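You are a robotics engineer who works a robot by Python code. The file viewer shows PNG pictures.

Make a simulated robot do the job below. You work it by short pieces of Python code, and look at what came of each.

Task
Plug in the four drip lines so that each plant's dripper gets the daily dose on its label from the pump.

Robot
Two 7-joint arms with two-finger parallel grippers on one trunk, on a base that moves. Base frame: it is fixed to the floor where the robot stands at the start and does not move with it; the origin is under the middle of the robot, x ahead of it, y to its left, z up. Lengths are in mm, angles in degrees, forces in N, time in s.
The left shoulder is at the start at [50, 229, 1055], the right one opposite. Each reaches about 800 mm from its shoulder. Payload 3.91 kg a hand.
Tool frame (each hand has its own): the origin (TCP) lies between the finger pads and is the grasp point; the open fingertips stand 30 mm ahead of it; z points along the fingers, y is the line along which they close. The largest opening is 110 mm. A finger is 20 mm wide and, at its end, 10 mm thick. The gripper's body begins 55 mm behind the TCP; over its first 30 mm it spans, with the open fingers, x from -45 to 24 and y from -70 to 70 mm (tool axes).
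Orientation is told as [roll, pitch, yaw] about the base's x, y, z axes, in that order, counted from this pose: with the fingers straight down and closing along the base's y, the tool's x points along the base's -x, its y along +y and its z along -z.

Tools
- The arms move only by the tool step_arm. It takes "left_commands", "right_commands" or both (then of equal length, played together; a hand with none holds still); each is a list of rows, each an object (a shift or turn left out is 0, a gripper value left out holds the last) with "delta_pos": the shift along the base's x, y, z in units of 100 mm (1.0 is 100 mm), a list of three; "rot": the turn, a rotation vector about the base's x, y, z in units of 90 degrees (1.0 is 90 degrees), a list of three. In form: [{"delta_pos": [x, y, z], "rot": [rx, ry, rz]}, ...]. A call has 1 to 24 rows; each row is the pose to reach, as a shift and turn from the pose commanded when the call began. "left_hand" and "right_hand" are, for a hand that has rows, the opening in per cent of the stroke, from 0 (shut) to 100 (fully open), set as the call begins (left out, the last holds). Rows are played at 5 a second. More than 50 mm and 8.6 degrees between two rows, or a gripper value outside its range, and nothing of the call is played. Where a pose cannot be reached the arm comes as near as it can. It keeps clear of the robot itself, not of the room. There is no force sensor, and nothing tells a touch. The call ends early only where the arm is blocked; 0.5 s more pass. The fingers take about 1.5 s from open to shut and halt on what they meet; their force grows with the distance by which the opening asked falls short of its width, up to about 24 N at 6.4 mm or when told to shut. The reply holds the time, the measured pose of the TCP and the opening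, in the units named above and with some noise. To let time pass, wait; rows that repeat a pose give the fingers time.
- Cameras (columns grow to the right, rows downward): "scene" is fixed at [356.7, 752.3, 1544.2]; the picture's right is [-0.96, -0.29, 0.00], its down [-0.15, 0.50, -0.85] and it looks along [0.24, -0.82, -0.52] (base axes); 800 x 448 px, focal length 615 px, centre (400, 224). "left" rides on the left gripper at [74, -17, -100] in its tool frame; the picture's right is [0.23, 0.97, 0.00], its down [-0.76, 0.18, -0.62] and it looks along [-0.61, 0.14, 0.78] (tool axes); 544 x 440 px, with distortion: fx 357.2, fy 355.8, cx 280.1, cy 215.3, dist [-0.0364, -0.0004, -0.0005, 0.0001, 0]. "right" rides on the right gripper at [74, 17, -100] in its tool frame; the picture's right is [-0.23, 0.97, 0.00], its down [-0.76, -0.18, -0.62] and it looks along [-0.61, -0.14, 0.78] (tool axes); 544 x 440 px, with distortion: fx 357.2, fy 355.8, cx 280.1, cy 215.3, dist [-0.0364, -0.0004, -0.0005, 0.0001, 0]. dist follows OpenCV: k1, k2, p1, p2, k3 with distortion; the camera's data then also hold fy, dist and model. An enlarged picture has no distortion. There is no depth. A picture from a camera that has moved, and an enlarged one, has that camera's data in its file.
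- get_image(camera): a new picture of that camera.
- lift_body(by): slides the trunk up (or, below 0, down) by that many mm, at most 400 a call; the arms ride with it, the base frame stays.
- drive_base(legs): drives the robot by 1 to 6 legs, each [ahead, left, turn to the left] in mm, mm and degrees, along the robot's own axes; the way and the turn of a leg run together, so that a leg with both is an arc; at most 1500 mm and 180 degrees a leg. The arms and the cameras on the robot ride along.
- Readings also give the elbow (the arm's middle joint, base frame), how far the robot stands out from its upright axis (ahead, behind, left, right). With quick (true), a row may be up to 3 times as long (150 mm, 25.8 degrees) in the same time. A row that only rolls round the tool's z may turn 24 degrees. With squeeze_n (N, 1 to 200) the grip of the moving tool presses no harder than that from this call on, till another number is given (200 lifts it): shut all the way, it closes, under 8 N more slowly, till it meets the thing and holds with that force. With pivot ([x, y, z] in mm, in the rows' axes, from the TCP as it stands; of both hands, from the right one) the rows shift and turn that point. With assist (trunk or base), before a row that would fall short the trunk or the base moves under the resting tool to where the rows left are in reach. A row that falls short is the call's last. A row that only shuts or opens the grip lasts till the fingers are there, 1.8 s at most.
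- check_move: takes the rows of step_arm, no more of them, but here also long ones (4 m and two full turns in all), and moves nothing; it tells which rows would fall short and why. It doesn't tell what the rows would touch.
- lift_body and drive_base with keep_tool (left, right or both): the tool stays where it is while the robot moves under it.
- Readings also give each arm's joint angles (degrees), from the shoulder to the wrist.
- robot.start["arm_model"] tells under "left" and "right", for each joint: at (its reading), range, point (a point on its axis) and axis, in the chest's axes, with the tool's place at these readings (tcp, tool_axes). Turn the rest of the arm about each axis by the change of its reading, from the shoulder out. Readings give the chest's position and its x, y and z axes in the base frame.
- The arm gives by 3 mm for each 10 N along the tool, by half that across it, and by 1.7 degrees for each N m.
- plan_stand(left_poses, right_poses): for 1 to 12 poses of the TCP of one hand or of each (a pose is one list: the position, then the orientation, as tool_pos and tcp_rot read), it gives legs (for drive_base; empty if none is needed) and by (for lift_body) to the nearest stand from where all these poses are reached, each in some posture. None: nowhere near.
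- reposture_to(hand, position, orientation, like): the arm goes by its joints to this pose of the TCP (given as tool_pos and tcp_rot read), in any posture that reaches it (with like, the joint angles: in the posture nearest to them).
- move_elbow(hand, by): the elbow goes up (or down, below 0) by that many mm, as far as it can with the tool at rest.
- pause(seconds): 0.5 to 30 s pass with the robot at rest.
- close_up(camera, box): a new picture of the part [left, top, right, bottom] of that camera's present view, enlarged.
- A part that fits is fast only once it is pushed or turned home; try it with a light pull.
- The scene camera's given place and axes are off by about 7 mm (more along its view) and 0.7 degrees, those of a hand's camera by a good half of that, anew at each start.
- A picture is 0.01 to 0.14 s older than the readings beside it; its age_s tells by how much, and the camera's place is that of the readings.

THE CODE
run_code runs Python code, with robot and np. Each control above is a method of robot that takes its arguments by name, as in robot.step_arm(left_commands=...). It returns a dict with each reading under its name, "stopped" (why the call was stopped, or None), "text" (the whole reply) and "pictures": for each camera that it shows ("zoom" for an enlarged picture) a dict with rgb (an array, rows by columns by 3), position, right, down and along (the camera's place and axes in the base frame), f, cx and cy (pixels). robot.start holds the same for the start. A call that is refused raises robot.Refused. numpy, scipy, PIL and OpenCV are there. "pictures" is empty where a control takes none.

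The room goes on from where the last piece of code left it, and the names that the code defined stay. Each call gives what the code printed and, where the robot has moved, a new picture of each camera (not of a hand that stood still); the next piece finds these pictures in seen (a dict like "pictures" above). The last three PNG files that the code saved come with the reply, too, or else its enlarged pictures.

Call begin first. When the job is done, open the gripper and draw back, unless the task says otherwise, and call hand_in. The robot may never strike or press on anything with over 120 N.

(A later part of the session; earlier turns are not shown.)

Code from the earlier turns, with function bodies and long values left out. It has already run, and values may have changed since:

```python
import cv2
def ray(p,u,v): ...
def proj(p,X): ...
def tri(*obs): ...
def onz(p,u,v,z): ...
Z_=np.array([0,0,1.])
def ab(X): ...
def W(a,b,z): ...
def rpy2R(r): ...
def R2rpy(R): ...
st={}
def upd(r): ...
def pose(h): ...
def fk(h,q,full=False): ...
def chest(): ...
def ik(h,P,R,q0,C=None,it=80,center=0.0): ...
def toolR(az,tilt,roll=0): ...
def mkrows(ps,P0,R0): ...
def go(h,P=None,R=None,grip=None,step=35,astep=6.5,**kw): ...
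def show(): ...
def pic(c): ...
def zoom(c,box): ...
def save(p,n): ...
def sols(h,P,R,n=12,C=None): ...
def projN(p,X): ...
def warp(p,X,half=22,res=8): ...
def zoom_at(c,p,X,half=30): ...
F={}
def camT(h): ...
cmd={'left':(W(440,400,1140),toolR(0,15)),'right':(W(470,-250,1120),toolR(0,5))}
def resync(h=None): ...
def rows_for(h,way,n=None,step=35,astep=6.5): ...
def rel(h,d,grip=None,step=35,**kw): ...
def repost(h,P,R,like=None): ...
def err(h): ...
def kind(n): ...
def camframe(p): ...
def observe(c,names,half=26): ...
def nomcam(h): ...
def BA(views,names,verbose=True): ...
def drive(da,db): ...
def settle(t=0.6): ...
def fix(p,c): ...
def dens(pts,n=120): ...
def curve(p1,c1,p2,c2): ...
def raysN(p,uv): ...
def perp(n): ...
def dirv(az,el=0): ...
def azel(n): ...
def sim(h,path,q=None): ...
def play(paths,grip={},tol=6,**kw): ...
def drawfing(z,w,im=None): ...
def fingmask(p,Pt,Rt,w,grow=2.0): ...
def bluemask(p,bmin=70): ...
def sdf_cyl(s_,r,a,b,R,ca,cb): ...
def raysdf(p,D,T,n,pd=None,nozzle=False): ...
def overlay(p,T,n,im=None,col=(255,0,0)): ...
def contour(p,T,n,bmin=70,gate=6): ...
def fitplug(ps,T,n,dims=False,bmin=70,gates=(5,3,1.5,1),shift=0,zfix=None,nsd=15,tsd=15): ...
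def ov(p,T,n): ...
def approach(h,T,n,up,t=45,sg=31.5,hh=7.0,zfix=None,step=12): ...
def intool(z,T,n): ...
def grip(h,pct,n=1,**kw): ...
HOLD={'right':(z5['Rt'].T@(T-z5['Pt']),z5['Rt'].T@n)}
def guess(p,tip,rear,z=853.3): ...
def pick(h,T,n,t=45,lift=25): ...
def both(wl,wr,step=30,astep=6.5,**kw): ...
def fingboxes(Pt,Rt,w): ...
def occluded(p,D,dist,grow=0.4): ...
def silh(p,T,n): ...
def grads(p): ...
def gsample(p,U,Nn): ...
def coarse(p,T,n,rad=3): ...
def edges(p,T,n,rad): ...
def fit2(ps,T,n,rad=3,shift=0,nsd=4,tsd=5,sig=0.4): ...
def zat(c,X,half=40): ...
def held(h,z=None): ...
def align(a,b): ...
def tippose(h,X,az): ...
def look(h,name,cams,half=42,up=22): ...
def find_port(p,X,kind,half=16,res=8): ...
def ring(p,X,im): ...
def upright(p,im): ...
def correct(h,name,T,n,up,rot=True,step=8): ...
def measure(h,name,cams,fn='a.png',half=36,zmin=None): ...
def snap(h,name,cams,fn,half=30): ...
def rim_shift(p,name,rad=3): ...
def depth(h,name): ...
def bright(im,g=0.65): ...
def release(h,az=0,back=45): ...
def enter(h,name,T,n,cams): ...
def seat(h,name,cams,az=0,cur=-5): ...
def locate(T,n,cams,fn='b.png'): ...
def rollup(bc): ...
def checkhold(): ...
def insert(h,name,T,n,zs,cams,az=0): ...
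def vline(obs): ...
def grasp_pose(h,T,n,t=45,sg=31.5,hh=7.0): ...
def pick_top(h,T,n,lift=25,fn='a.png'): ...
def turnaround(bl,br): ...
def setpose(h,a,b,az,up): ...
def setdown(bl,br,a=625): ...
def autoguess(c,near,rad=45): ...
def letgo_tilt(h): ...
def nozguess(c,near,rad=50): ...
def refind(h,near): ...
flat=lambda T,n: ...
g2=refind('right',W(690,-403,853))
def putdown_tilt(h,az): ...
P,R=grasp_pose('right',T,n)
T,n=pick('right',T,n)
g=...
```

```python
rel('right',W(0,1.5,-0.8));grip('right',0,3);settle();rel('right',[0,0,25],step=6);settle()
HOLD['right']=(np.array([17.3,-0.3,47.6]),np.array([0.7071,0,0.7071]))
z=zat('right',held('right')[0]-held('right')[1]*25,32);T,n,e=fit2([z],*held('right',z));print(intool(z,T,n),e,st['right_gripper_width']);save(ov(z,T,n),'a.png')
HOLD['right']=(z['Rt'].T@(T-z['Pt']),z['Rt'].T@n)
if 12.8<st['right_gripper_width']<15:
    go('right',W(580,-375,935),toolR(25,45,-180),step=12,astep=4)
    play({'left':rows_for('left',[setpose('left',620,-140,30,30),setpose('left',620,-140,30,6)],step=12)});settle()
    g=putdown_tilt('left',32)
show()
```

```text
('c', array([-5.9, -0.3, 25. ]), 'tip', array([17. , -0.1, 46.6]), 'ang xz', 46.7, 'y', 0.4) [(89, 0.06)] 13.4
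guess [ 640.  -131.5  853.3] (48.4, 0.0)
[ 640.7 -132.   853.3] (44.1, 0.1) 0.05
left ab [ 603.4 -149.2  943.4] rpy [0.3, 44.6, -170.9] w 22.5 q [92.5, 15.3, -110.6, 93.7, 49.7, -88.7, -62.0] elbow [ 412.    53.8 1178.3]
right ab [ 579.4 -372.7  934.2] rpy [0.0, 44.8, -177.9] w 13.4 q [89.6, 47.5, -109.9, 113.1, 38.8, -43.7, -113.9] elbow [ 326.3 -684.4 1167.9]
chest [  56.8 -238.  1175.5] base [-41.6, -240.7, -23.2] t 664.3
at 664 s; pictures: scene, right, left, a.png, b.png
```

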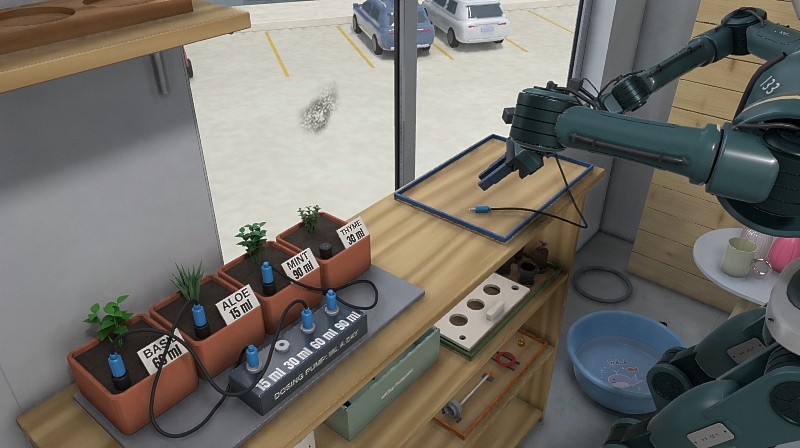

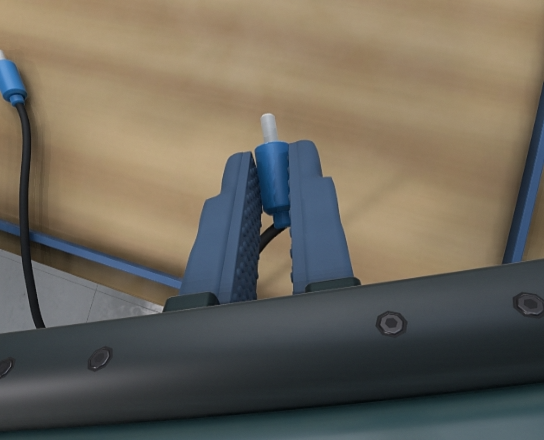

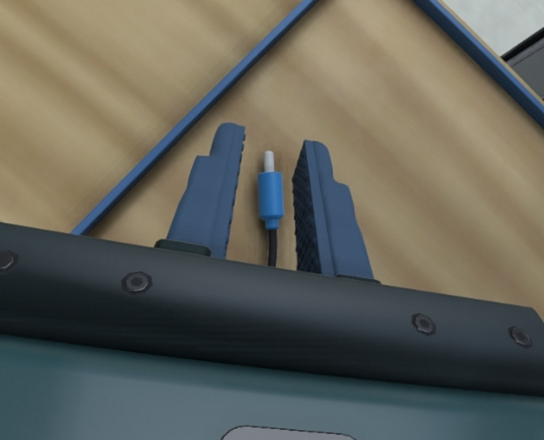

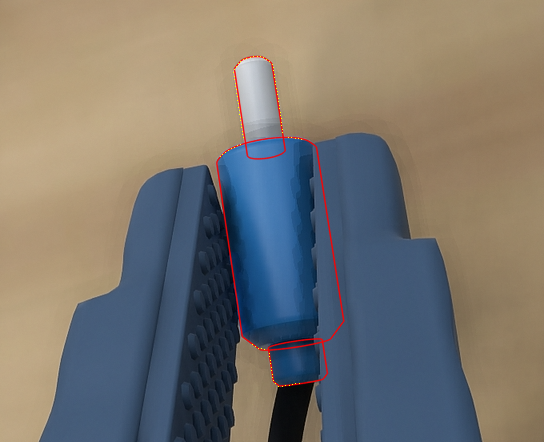

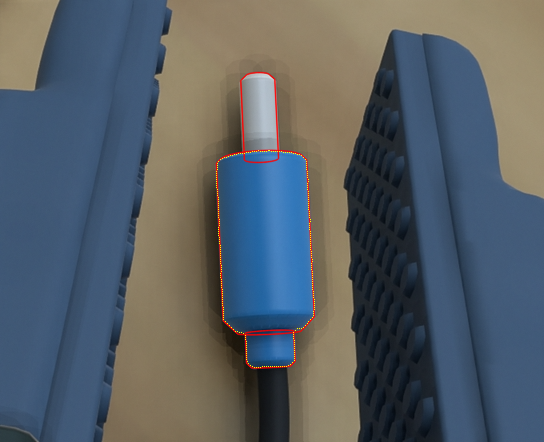

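```python
T,n,_=g;P,R=grasp_pose('left',T,n)
go('left',P+Z_*32,R,step=15,astep=5);settle()
T,n=pick('left',T,n)
if 'left' in HOLD and 12<st['left_gripper_width']<15:
    both([(W(610,-145,990),toolR(15,45,180)),(W(610,-130,1080),toolR(0,45,180))],[(W(600,-365,1000),toolR(15,45,-180)),(W(610,-350,1080),toolR(0,45,-180))],step=20,astep=5)
    drive(-55,0)
    both([(W(560,-130,1090),toolR(0,45,90)),(W(545,-130,1115),toolR(0,45,0))],[(W(560,-350,1090),toolR(0,45,-90)),(W(545,-350,1115),toolR(0,45,0))]);settle(1)
    checkhold();show()
```

```text
plug [ 642.7 -131.1  854. ] (44.5, 2.5) 0.06 257 move [  3.2   1.5 -23.1]
plug [ 641.1 -131.   853.8] (44.4, 1.9) 0.05 241 move [ 0.   0.4 -8.7]
('c', array([-5.7, -0.4, 25.1]), 'tip', array([17.6, -0.4, 46.4]), 'ang xz', 47.5, 'y', 0.1) 0.06 (array([-1.4, -1.2,  0.6]), array([ 0.1,  0.4, -0.3]))
('c', array([-6.1, -0.1, 25.9]), 'tip', array([16.7, -0.3, 47.6]), 'ang xz', 46.5, 'y', -0.4) 0.09 13.7
left ('c', array([-6.2, -0.1, 25.6]), 'tip', array([16.6,  0.2, 47.4]), 'ang xz', 46.2, 'y', 0.5) [(96, 0.09)] 13.7
right ('c', array([-6.1, -0.4, 25.4]), 'tip', array([16.7, -0.6, 47.1]), 'ang xz', 46.4, 'y', -0.4) [(90, 0.07)] 13.5
left ab [ 544.9 -128.3 1114.6] rpy [-0.1, -44.8, -23.3] w 13.7 q [82.5, 33.4, -70.0, 109.8, 46.2, -92.0, 67.7] elbow [ 316.5  141.9 1159.8]
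right ab [ 544.6 -348.4 1116.5] rpy [0.0, -45.2, -23.0] w 13.5 q [74.2, 29.9, -59.9, 109.7, 40.3, -97.3, 61.8] elbow [ 317.8 -607.3 1124.5]
chest [   0.2 -238.  1189.9] base [-93.4, -219.7, -23.2] t 685.3
at 685 s; pictures: scene, right, left, a.png, b.png
```

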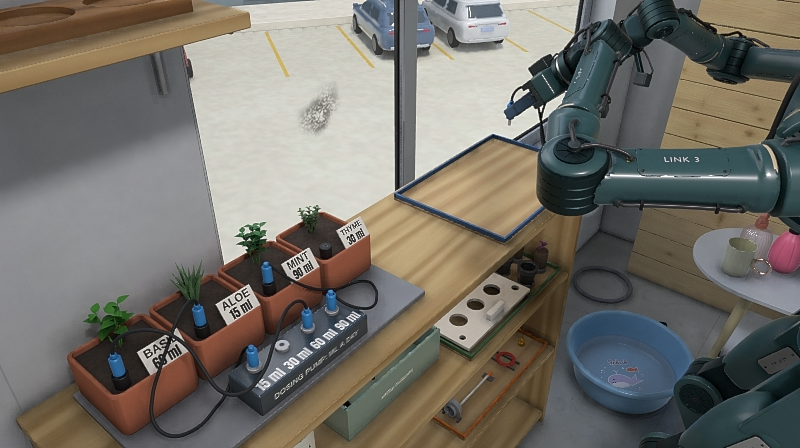

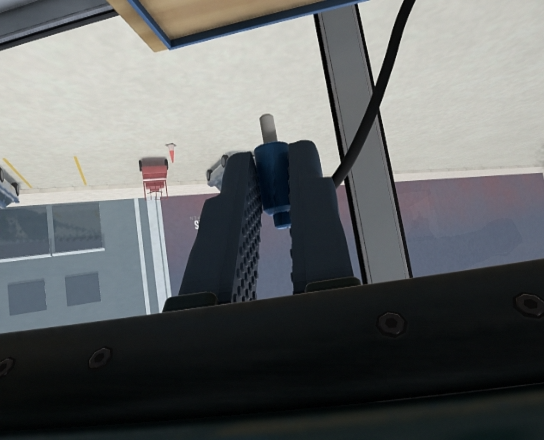

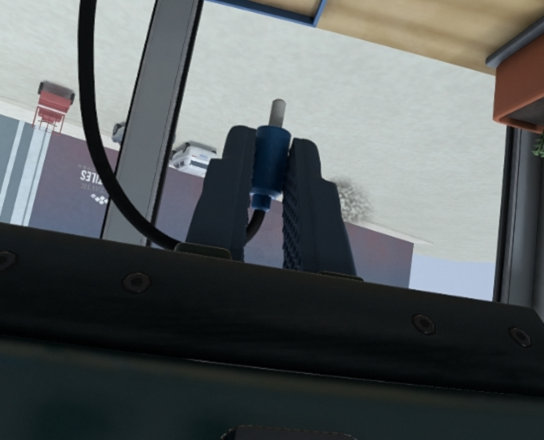

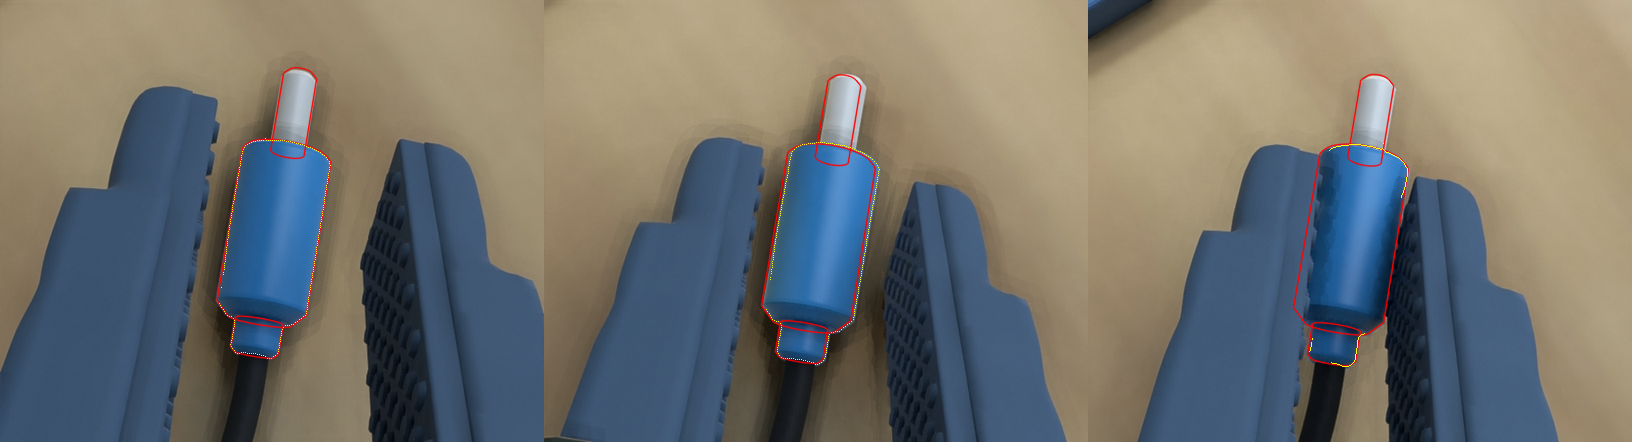

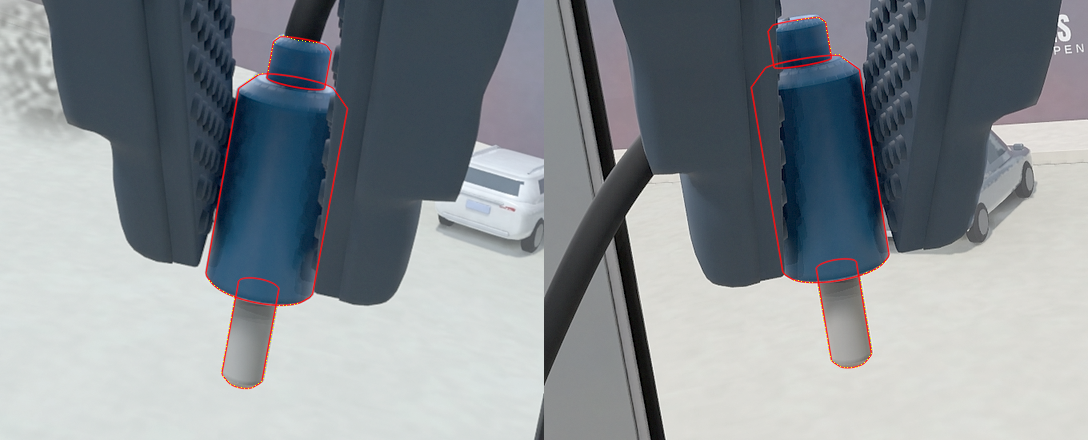

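```python
drive(0,590)
both([tippose('left',W(570,470,1075),-25),tippose('left',W(575,475,1070),-38)],[tippose('right',F['thyme']+W(-70,0,110),0),tippose('right',F['thyme']+Z_*35,0)],step=20,astep=5);settle(1)
T,n,zs=measure('right','thyme',['right','left'],'a.png');show()
```

```text
right port q 0.48 shift [-0.3 -1.3 -0.2]
   left port q 0.81 shift [-0.1 -0.2  0.1]
tip-port [-1.5 -2.6 35.1] lean a,b deg [ 0.3 -0.2] [(89, 0.06), (63, 0.08)] ('c', array([-5.7, -0.2, 24.4]), 'tip', array([17.2, -0.5, 46.2]), 'ang xz', 46.4, 'y', -0.4)
left ab [ 557.8  488.8 1114.7] rpy [-0.8, -46.1, -60.2] w 13.7 q [77.4, 47.6, -63.5, 105.5, 72.3, -64.6, 19.1] elbow [ 274.7  798.6 1148.9]
right ab [ 662.8  240.2 1019.3] rpy [0.3, -46.6, -23.4] w 13.5 q [69.2, 22.4, -65.7, 80.5, 31.5, -72.2, 53.6] elbow [ 325.3   21.9 1093.9]
chest [   0.2  353.  1191.3] base [139.1, 324.4, -23.2] t 695.3
at 695 s; pictures: scene, right, left, a.png
```

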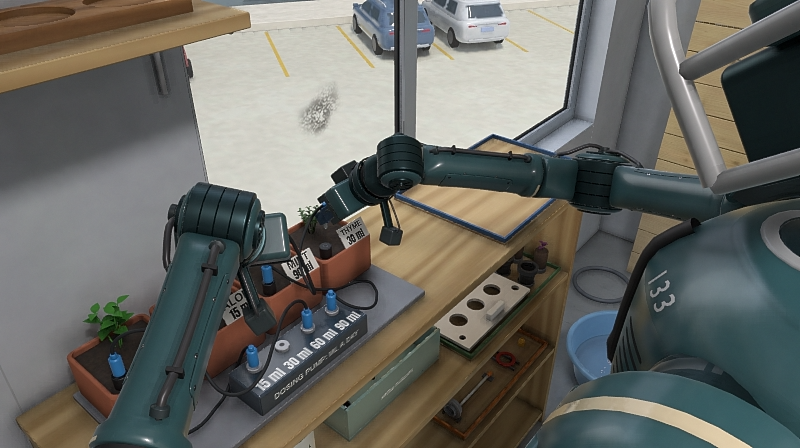

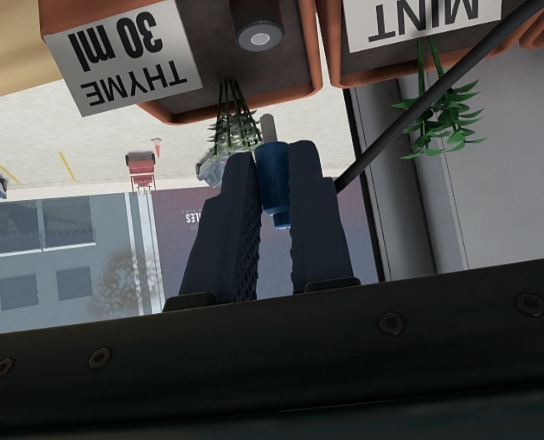

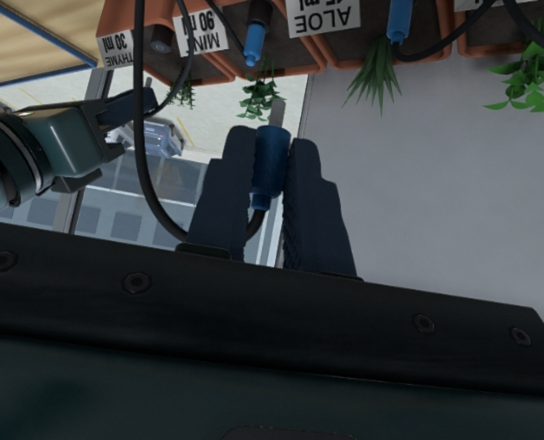

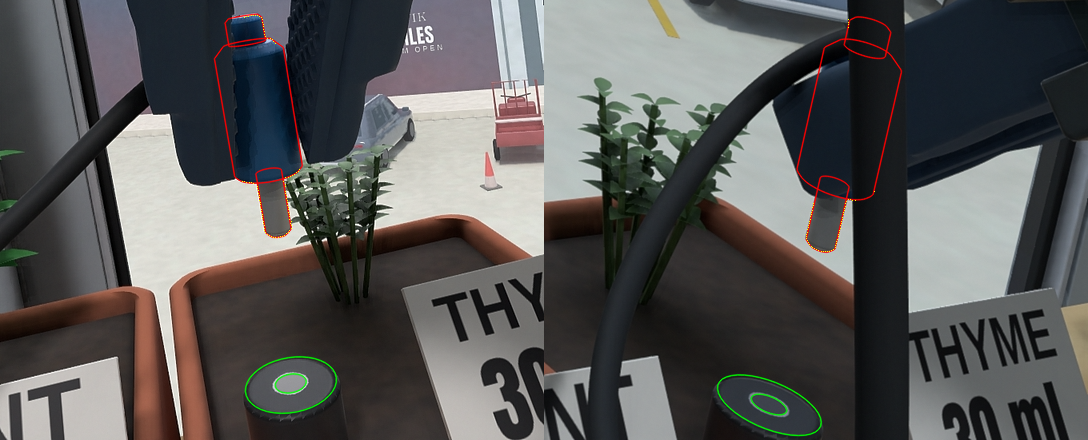

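```python
def find_port(p,X,kind,half=16,res=8):
    im,G=warp(p,X,half,res);g=im.astype(np.float32).mean(2)
    k=np.arange(-9*res,9*res+1)/res;r=np.hypot(*np.meshgrid(k,k));best=None
    Ts=[(np.exp(-((r-3.95)/0.55)**2),r<6.5),(np.clip((4.6-r)/0.6,0,1),r<7)]
    if kind=='p':Ts=[(np.clip((r-3.3)/0.5,0,1),r<7.5)]
    for T,m in Ts:
        T=T.astype(np.float32);m=m.astype(np.float32);Tn=(T-(T*m).sum()/m.sum())*m
        num=cv2.filter2D(g,-1,Tn);mu=cv2.filter2D(g,-1,m/m.sum());var=np.maximum(cv2.filter2D(g*g,-1,m/m.sum())-mu*mu,2)
        sc=num/np.sqrt(var*m.sum()*(Tn**2).sum());b=10*res
        sc[:b]=0;sc[-b:]=0;sc[:,:b]=0;sc[:,-b:]=0
        i,j=np.unravel_index(sc.argmax(),sc.shape)
        if best is None or sc[i,j]>best[1]:best=(G[i,j],float(sc[i,j]),im)
    return best
correct('right','thyme',T,n,5.5)
go('left',*tippose('left',W(560,475,1070),-38));settle()
T,n,zs=measure('right','thyme',['right','left'],'a.png')
```

```text
right port q 0.96 shift [-0.2 -1.2 -0.2]
   left port q 0.81 shift [-0.2 -0.5  0.5]
tip-port [0.  0.5 6.2] lean a,b deg [ 1.  -0.1] [(87, 0.12), (73, 0.06)] ('c', array([-4.8,  0.1, 22.8]), 'tip', array([17.6, -0.3, 44.9]), 'ang xz', 45.3, 'y', -0.7)
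at 699 s; pictures: scene, right, left, a.png
```

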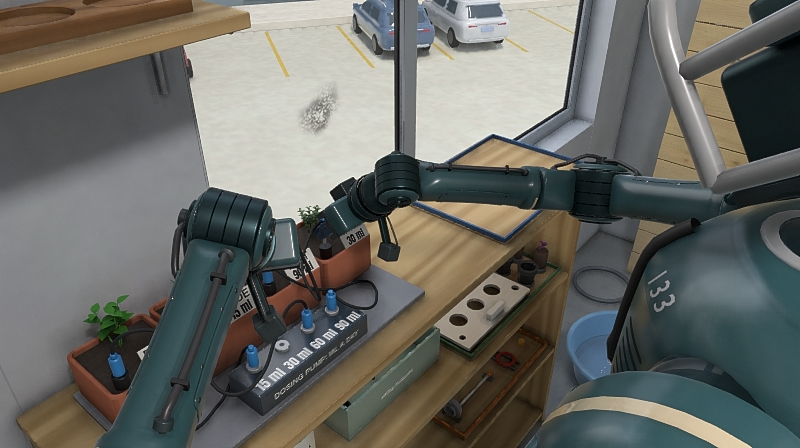

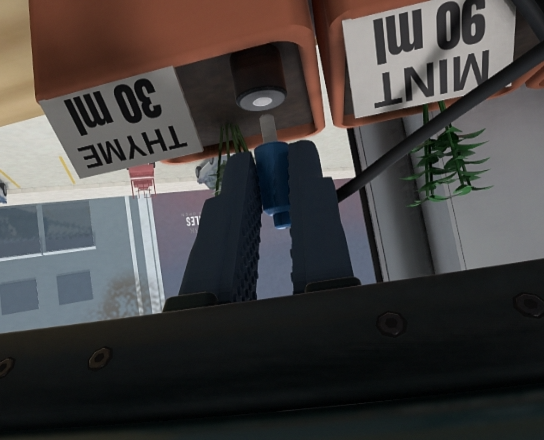

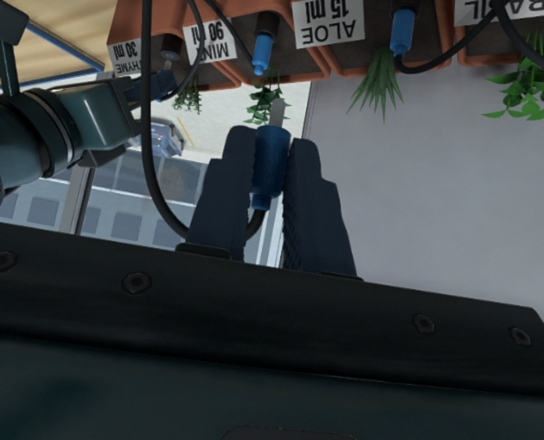

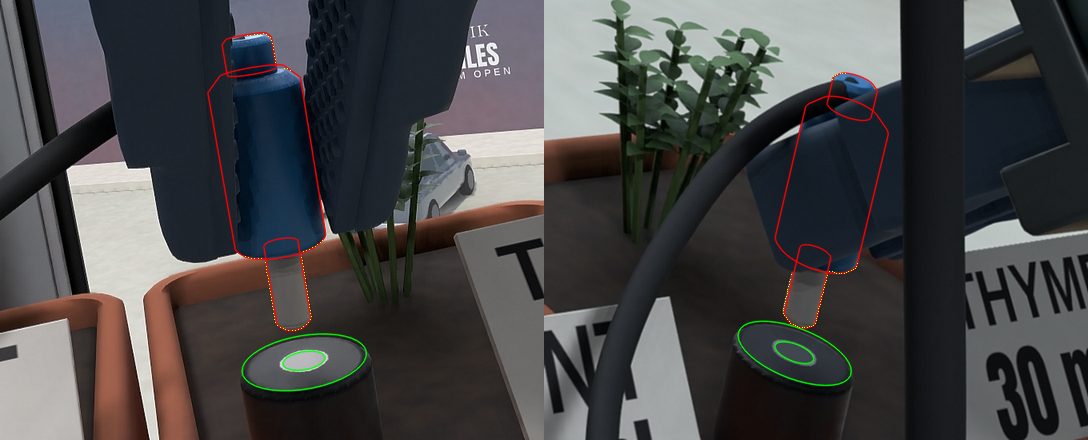

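```python
print(insert('right','thyme',T,n,zs,['right','left']))
```

```text
(array([ 0.1, -0.7,  0.1]), array([-0.1, -0.2, -0.3])) tip [-0.2  0.7 -4.6] went -10.6 of -11.2
at catch [-0.4  0.7 -7.5]
4 [-1.5 -0.2  4.3] tip [-0.3  1.3 -8.9] [-4.6 -0.  23.5]
5.5 [-3.  -0.8  4.1] tip [ -0.4   1.7 -10. ] [-4.6  0.1 23.1]
7 [-2.5 -0.1  5.9] tip [  0.2   1.7 -10.4] [-4.5 -0.1 23.4]
8 [-2.8 -1.3  4.4] tip [ -0.1   0.8 -12.6] [-4.7  0.  23.1]
9 [-2.1 -1.   4.8] tip [  0.3   0.5 -13.7] [-4.4 -0.2 23.3]
eased [ 0.6 -1.   0.2] tip [ -0.1   0.4 -13.7]
pull [ 1.2 -1.1 -2. ] tip [  0.1   0.7 -13.3]
True
at 714 s; pictures: scene, right, b.png, c.png
```

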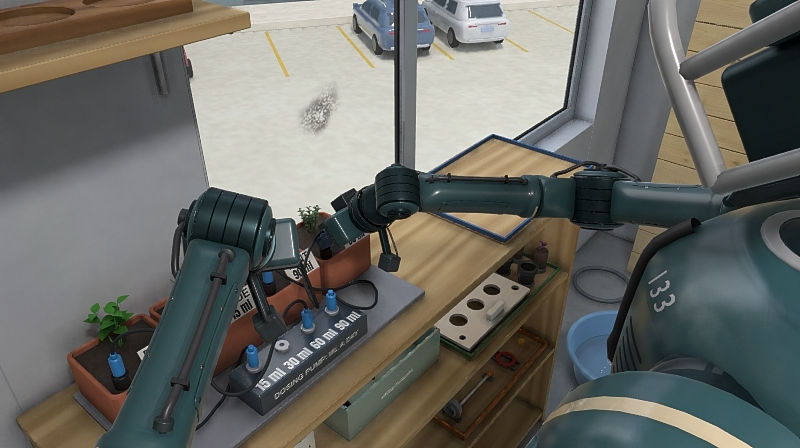

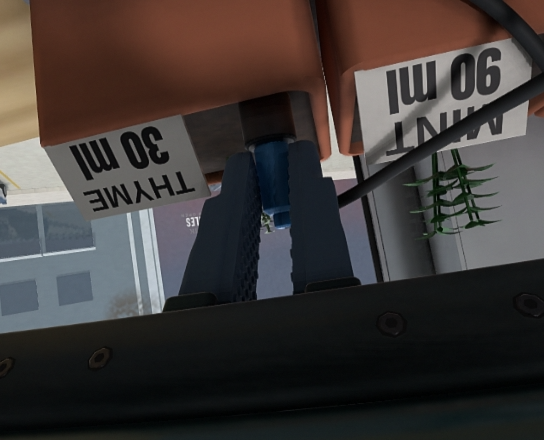

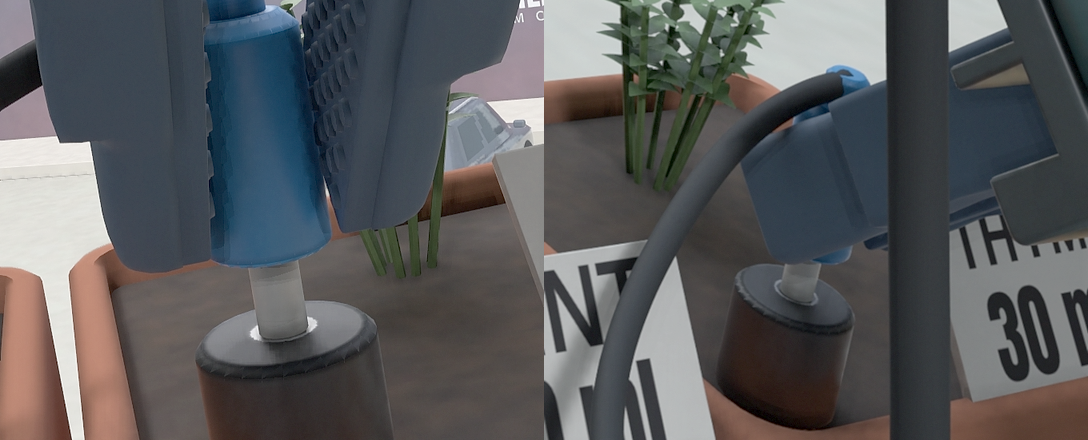

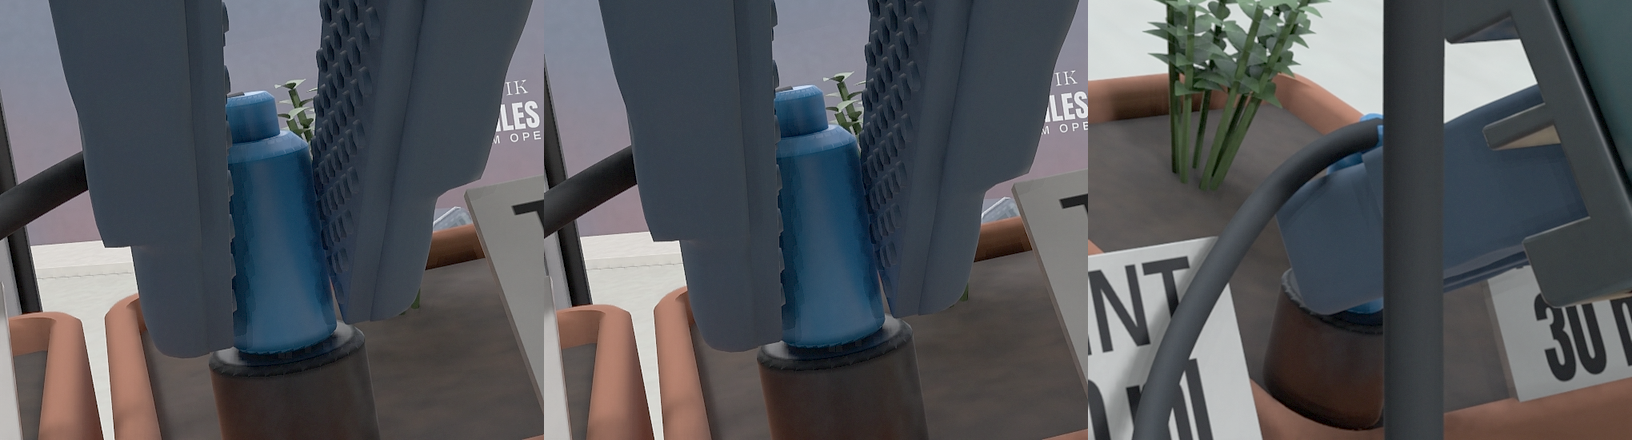

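```python
release('right',back=50)
go('right',W(570,200,1020),toolR(20,45),step=15)
go('right',W(525,215,1010),toolR(58,32),grip=100);settle()
zr=zat('right',F['p30']+Z_*30,85);save(bright(cv2.rotate(zr['rgb'],cv2.ROTATE_180)),'a.png')
zsn=zat('scene',F['p30']+Z_*20,90);save(zsn,'b.png')
```

```text
at 721 s; pictures: scene, right, a.png, b.png
```

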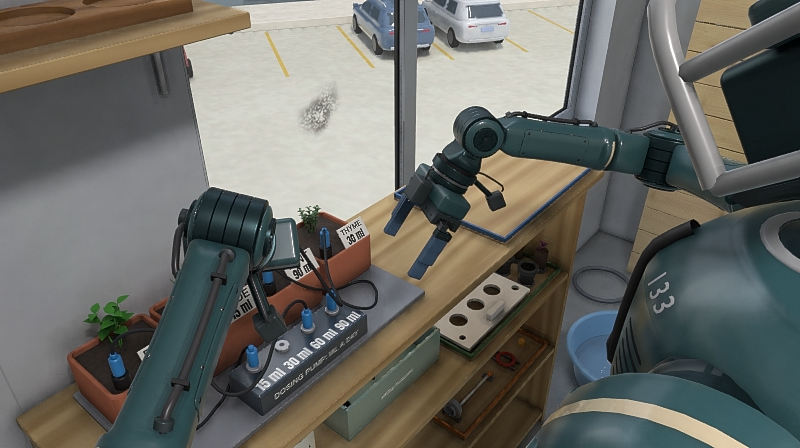

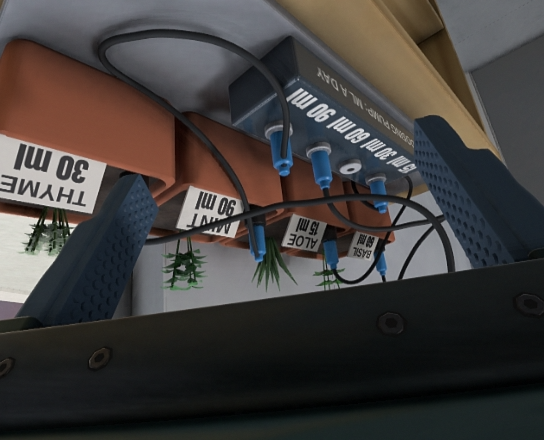

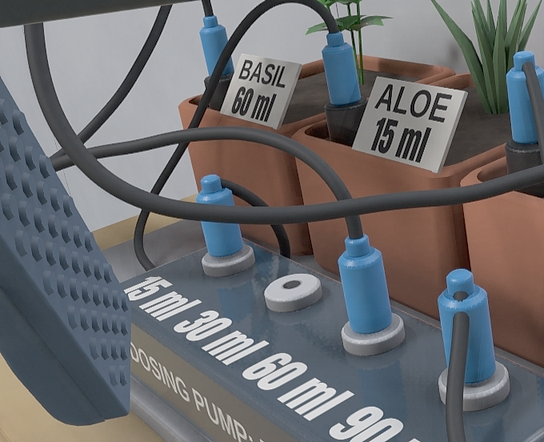

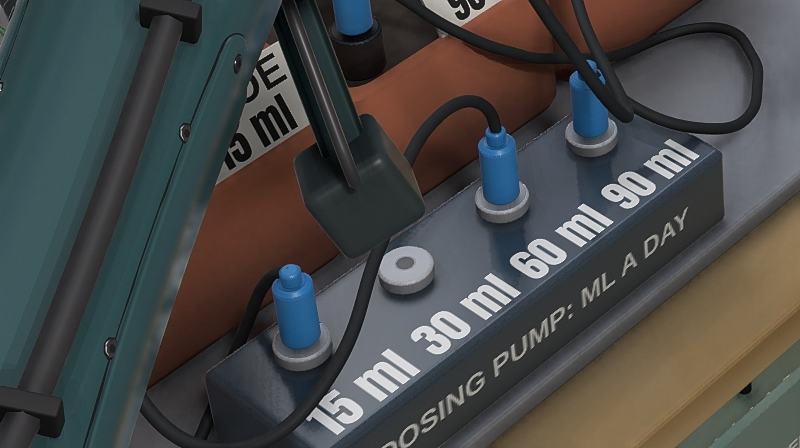

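```python
c1=[(497,130),(492,112),(478,102),(460,102),(440,114),(420,138),(405,165),(390,205),(378,250),(364,300),(348,345),(330,380),(305,412)]
c2=[(543-u,441-v) for u,v in[(357,238),(350,212),(335,180),(310,153),(280,139),(240,135),(195,135),(150,141),(105,152),(60,165)]]
r2=np.array([ray(zr,*u)[1] for u in dens(c2,200)]);d2=dens(c2,200)
for u in c1:
    o,d=ray(zsn,*u);nn=np.cross(d,r2);nn/=np.linalg.norm(nn,axis=1,keepdims=True);e=np.abs(nn@(zr['position']-o));j=e.argmin()
    X,ee=tri((zsn,*u),(zr,*d2[j]));print(u,ab(X),ee[0].round(1))
print(ab(F['p30']))
```

```text
(497, 130) [557.7 400.3 975.7] 0.1
(492, 112) [567.4 393.8 975. ] 0.1
(478, 102) [579.1 390.6 971.7] 0.0
(460, 102) [601.5 381.5 953.9] 0.0
(440, 114) [590.4 400.4 966. ] 0.0
(420, 138) [585.7 414.6 966. ] 0.0
(405, 165) [578.6 428.2 965.9] 0.0
(390, 205) [568.  444.9 964. ] 0.1
(378, 250) [556.4 461.  960.5] 0.1
(364, 300) [545.1 477.9 956.1] 0.2
(348, 345) [544.6 490.  949.5] 5.1
(330, 380) [545.1 500.7 944.5] 8.4
(305, 412) [546.7 512.5 939.9] 10.5
[598.5 420.  898.4]
at 721 s; pictures: none, as the robot has not moved
```

```python
play({'left':rows_for('left',[tippose('left',W(615,430,1040),-10),tippose('left',W(622,420,985),0),tippose('left',W(620,420,945),0)],step=8,astep=3)});settle(1)
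save(bright(cv2.rotate(zat('right',F['p30']+Z_*40,95)['rgb'],cv2.ROTATE_180)),'a.png');print(err('left'))
```

```text
(array([ 0.9, -0.7,  0.3]), array([-0. , -0. ,  0.1]))
at 728 s; pictures: scene, left, a.png
```

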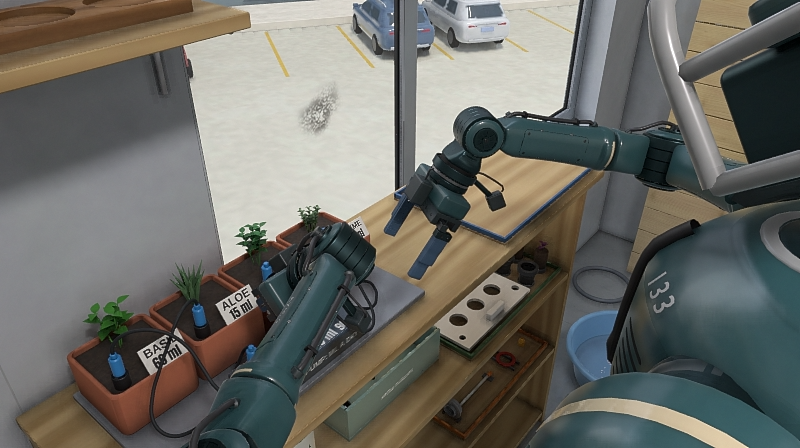

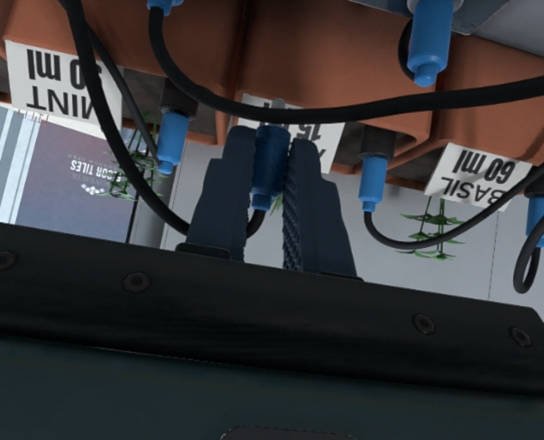

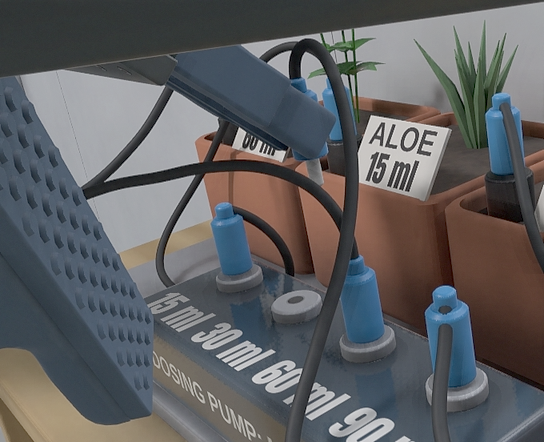

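```python
play({'left':rows_for('left',[tippose('left',W(614,420,922),0),tippose('left',F['p30']+Z_*10,0)],step=4)});settle(1);print(err('left'))
save(bright(cv2.rotate(zat('right',F['p30']+Z_*30,85)['rgb'],cv2.ROTATE_180)),'b.png')
T,n,zs=measure('left','p30',['left','right'],'a.png')
```

```text
(array([ 0.5, -0.4,  1.5]), array([-0.1, -0. ,  0.1]))
   left port q 0.96 shift [-0.2  0.7 -0.3]
   right port q 0.98 shift [-1.3  0.5 -0.4]
tip-port [-1.  -0.1 10.3] lean a,b deg [ 1.1 -0.2] [(65, 0.07), (79, 0.1)] ('c', array([-5.3, -0.1, 24.7]), 'tip', array([17. ,  0.1, 46.9]), 'ang xz', 45.1, 'y', 0.4)
at 732 s; pictures: scene, left, b.png, a.png
```

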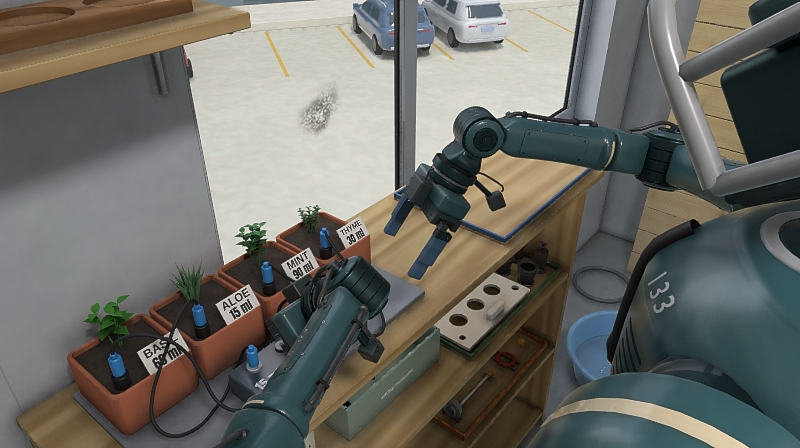

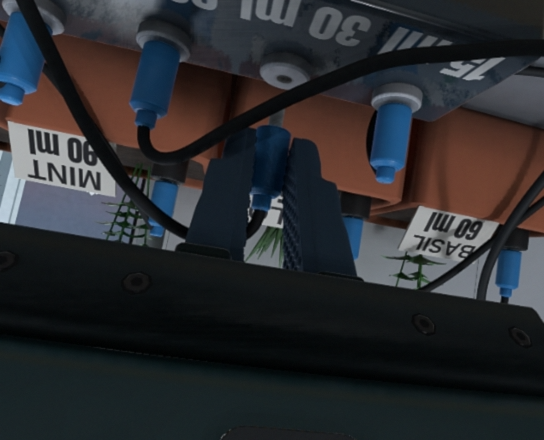

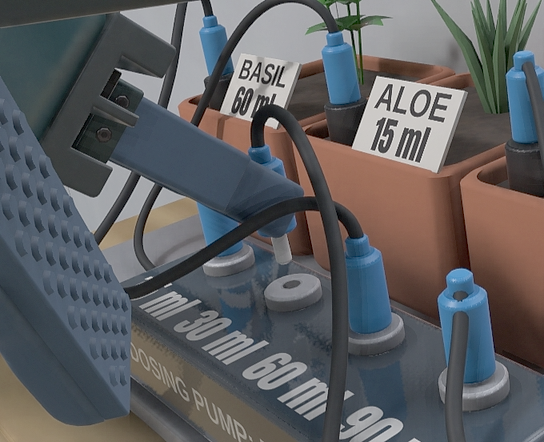

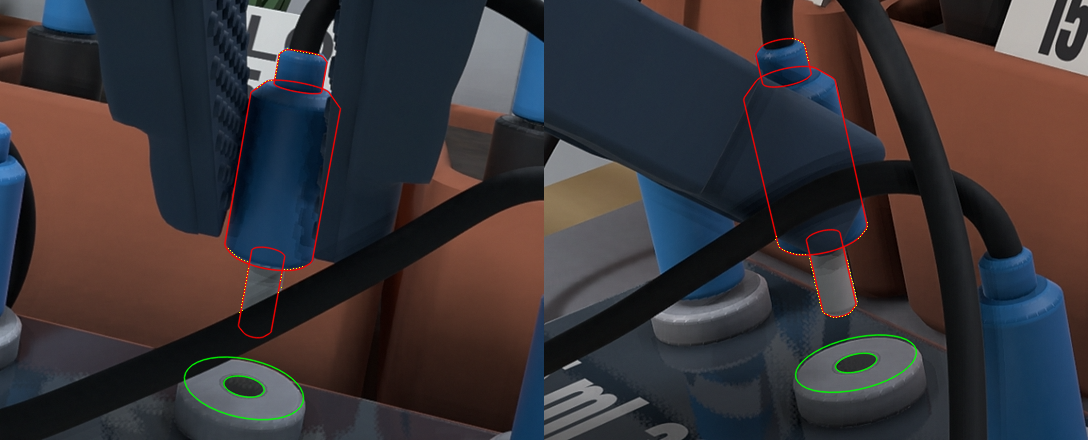

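```python
HOLD['left']=(zs[0]['Rt'].T@(T-zs[0]['Pt']),zs[0]['Rt'].T@n)
correct('left','p30',T,n,6,rot=False,step=2)
T,n,zs=measure('left','p30',['left','right'],'a.png')
```

```text
left port q 0.33 shift [ 0.4 -4.7 -0.3]
   right port q 0.92 shift [-1.2  0.4 -0.4]
tip-port [-0.1  0.   5.6] lean a,b deg [ 0.9 -0.5] [(90, 0.07)] ('c', array([-5.9, -0.4, 24. ]), 'tip', array([16.5, -0.3, 46.2]), 'ang xz', 45.3, 'y', 0.1)
at 733 s; pictures: scene, left, a.png
```

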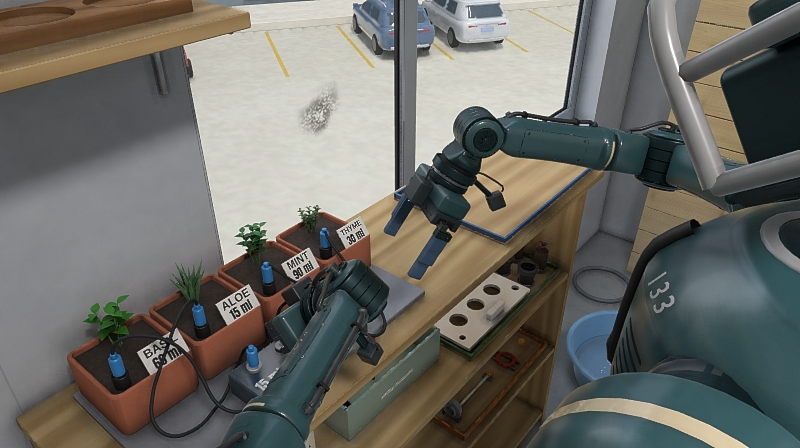

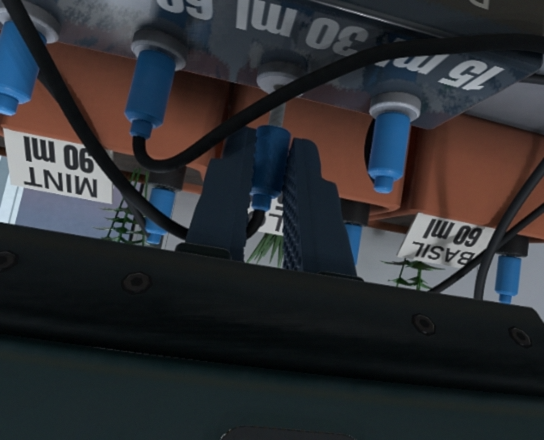

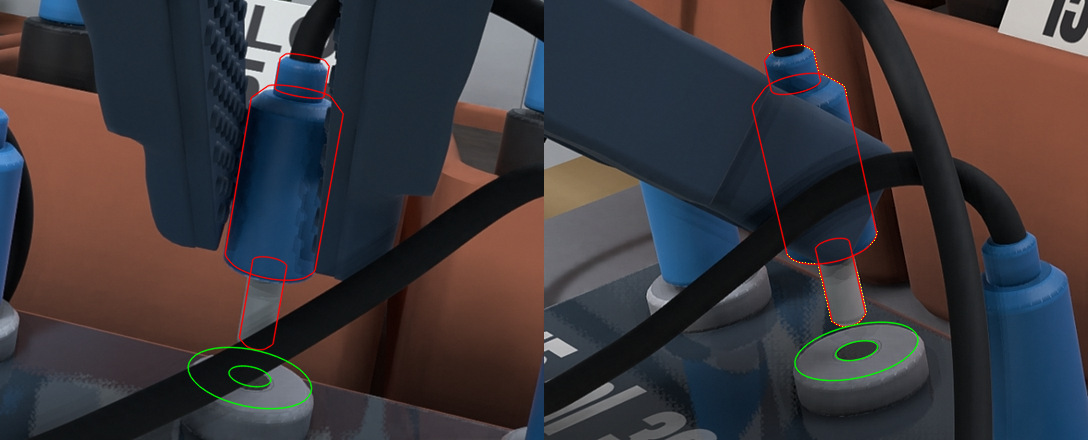

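```python
print(err('left'))
rel('left',[0,0,-10.8],step=2);settle();z,T2,_=depth('left','p30');print(err('left'),ab(T2-F['p30']))
ps=[zat(c,F['p30']+Z_*14,26) for c in('left','right')];save(bright(np.hstack([upright(p,p['rgb']) for p in ps])),'b.png')
```

```text
(array([ 0.5,  1.1, -0.3]), array([-0.1, -0. ,  0.1]))
(array([ 0.1,  0.5, -0. ]), array([ 0.2, -0.1,  0.4])) [-0.1  0.7 -5.2]
at 735 s; pictures: scene, left, b.png
```

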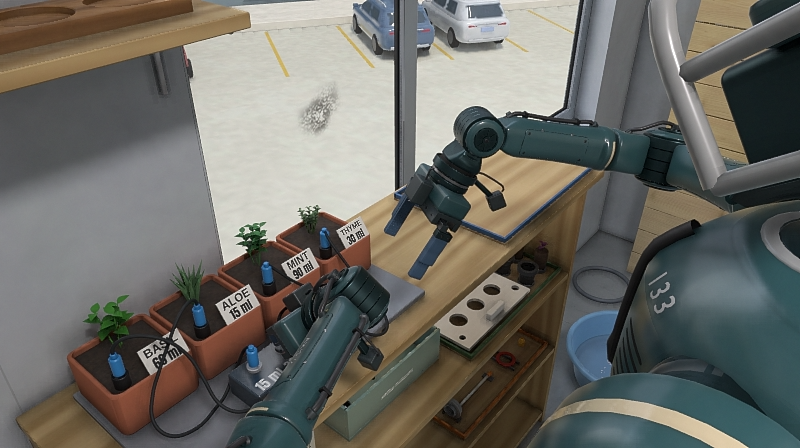

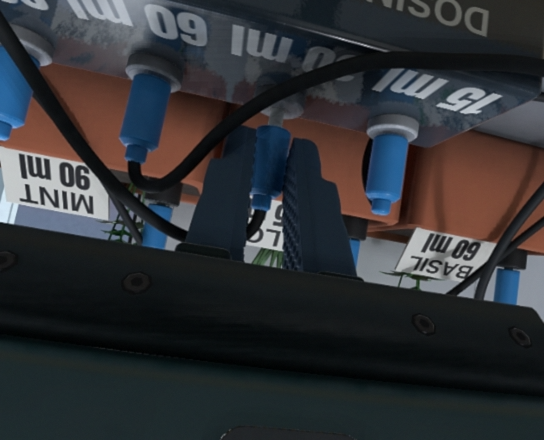

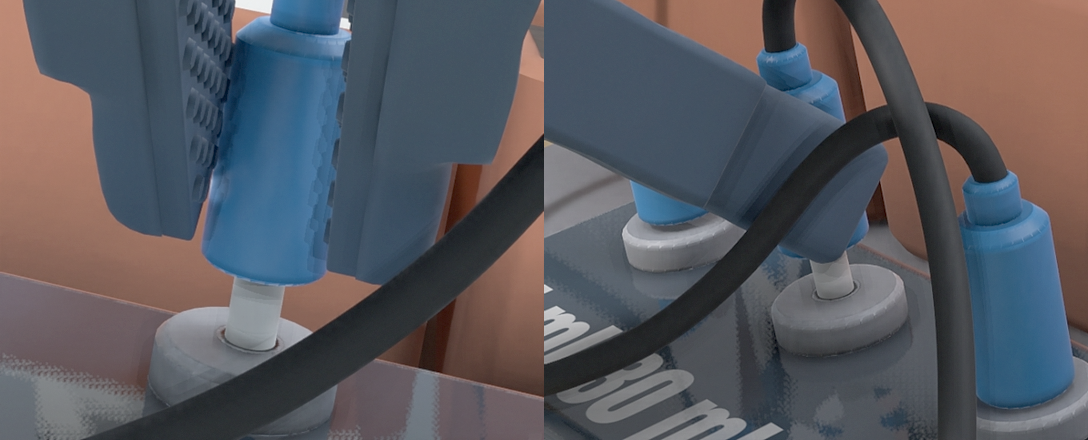

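```python
print(seat('left','p30',['left','right']))
```

```text
at catch [ 0.4  0.7 -8.4]
4 [-1.   1.6  3.7] tip [  0.3   1.4 -10.1] [-5.4  0.1 24.8]
5.5 [-2.  -0.3  5.1] tip [ -0.2   0.4 -11.1] [-5.4  0.1 24.8]
7 [-2.4  0.6  3.8] tip [  0.1   1.3 -13.9] [-5.5  0.1 24.8]
eased [-0.3  0.8  1.1] tip [  0.    1.2 -14. ]
pull [ 0.3  0.8 -1. ] tip [  0.    0.7 -13.6]
True
at 744 s; pictures: scene, left, c.png
```

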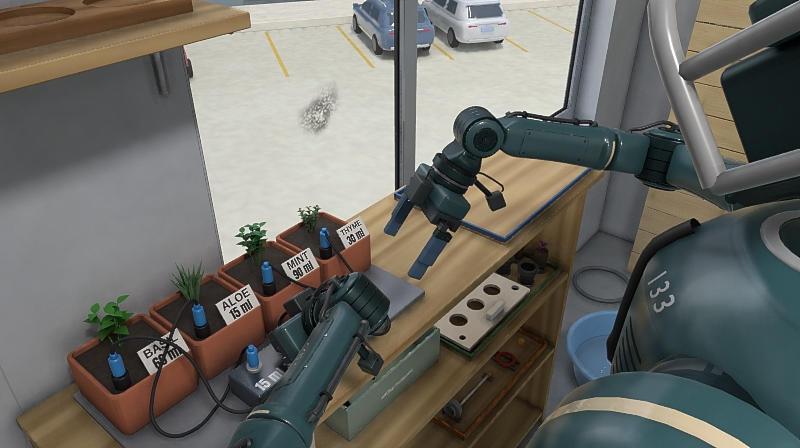

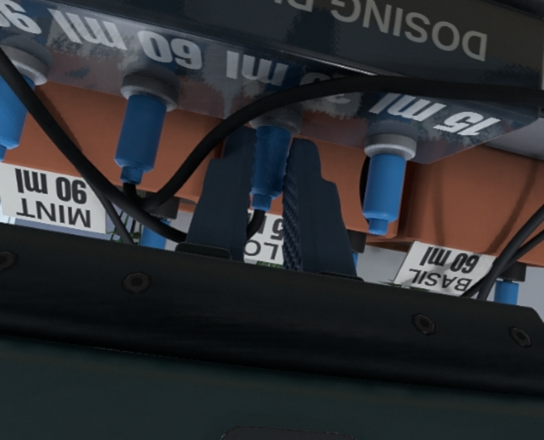

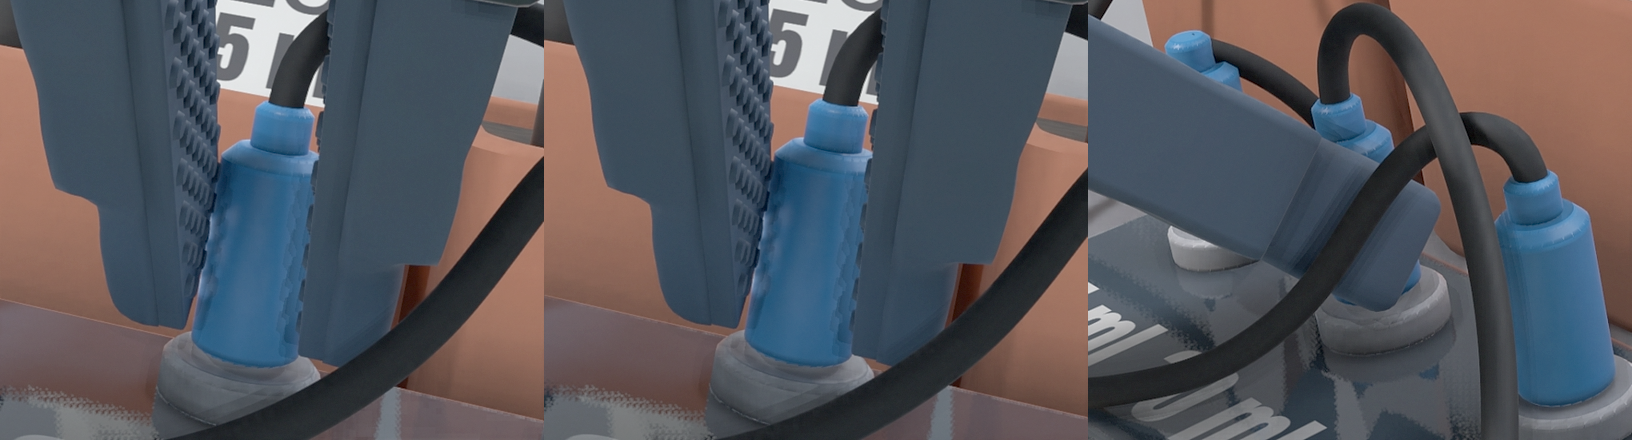

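```python
grip('left',21,2);settle();P,R=cmd['left']
play({'left':rows_for('left',[(P-R[:,2]*70,None),(P-R[:,2]*130+W(0,20,10),None)],step=8)});HOLD.pop('left');settle()
both([(W(480,560,1070),toolR(-15,28))],[(W(490,260,1060),toolR(15,28))],grip={'left':100,'right':100});settle(2)
save(bright(cv2.rotate(pic('left')['rgb'],cv2.ROTATE_180)),'a.png');save(bright(cv2.rotate(pic('right')['rgb'],cv2.ROTATE_180)),'b.png');show()
```

```text
left ab [ 480.2  560.5 1068.6] rpy [-0.1, -27.9, -37.9] w 110.2 q [74.1, 55.4, -62.1, 118.9, 69.3, -87.3, 44.1] elbow [ 238.6  826.5 1147.8]
right ab [ 488.3  259.8 1060.3] rpy [-0.4, -28.1, -7.9] w 110.1 q [76.2, 33.7, -67.1, 112.5, 60.5, -93.2, 55.5] elbow [ 312.4  -34.7 1136.6]
chest [   1.2  353.  1193.5] base [139.1, 324.4, -23.2] t 753.7
at 754 s; pictures: scene, right, left, a.png, b.png
```

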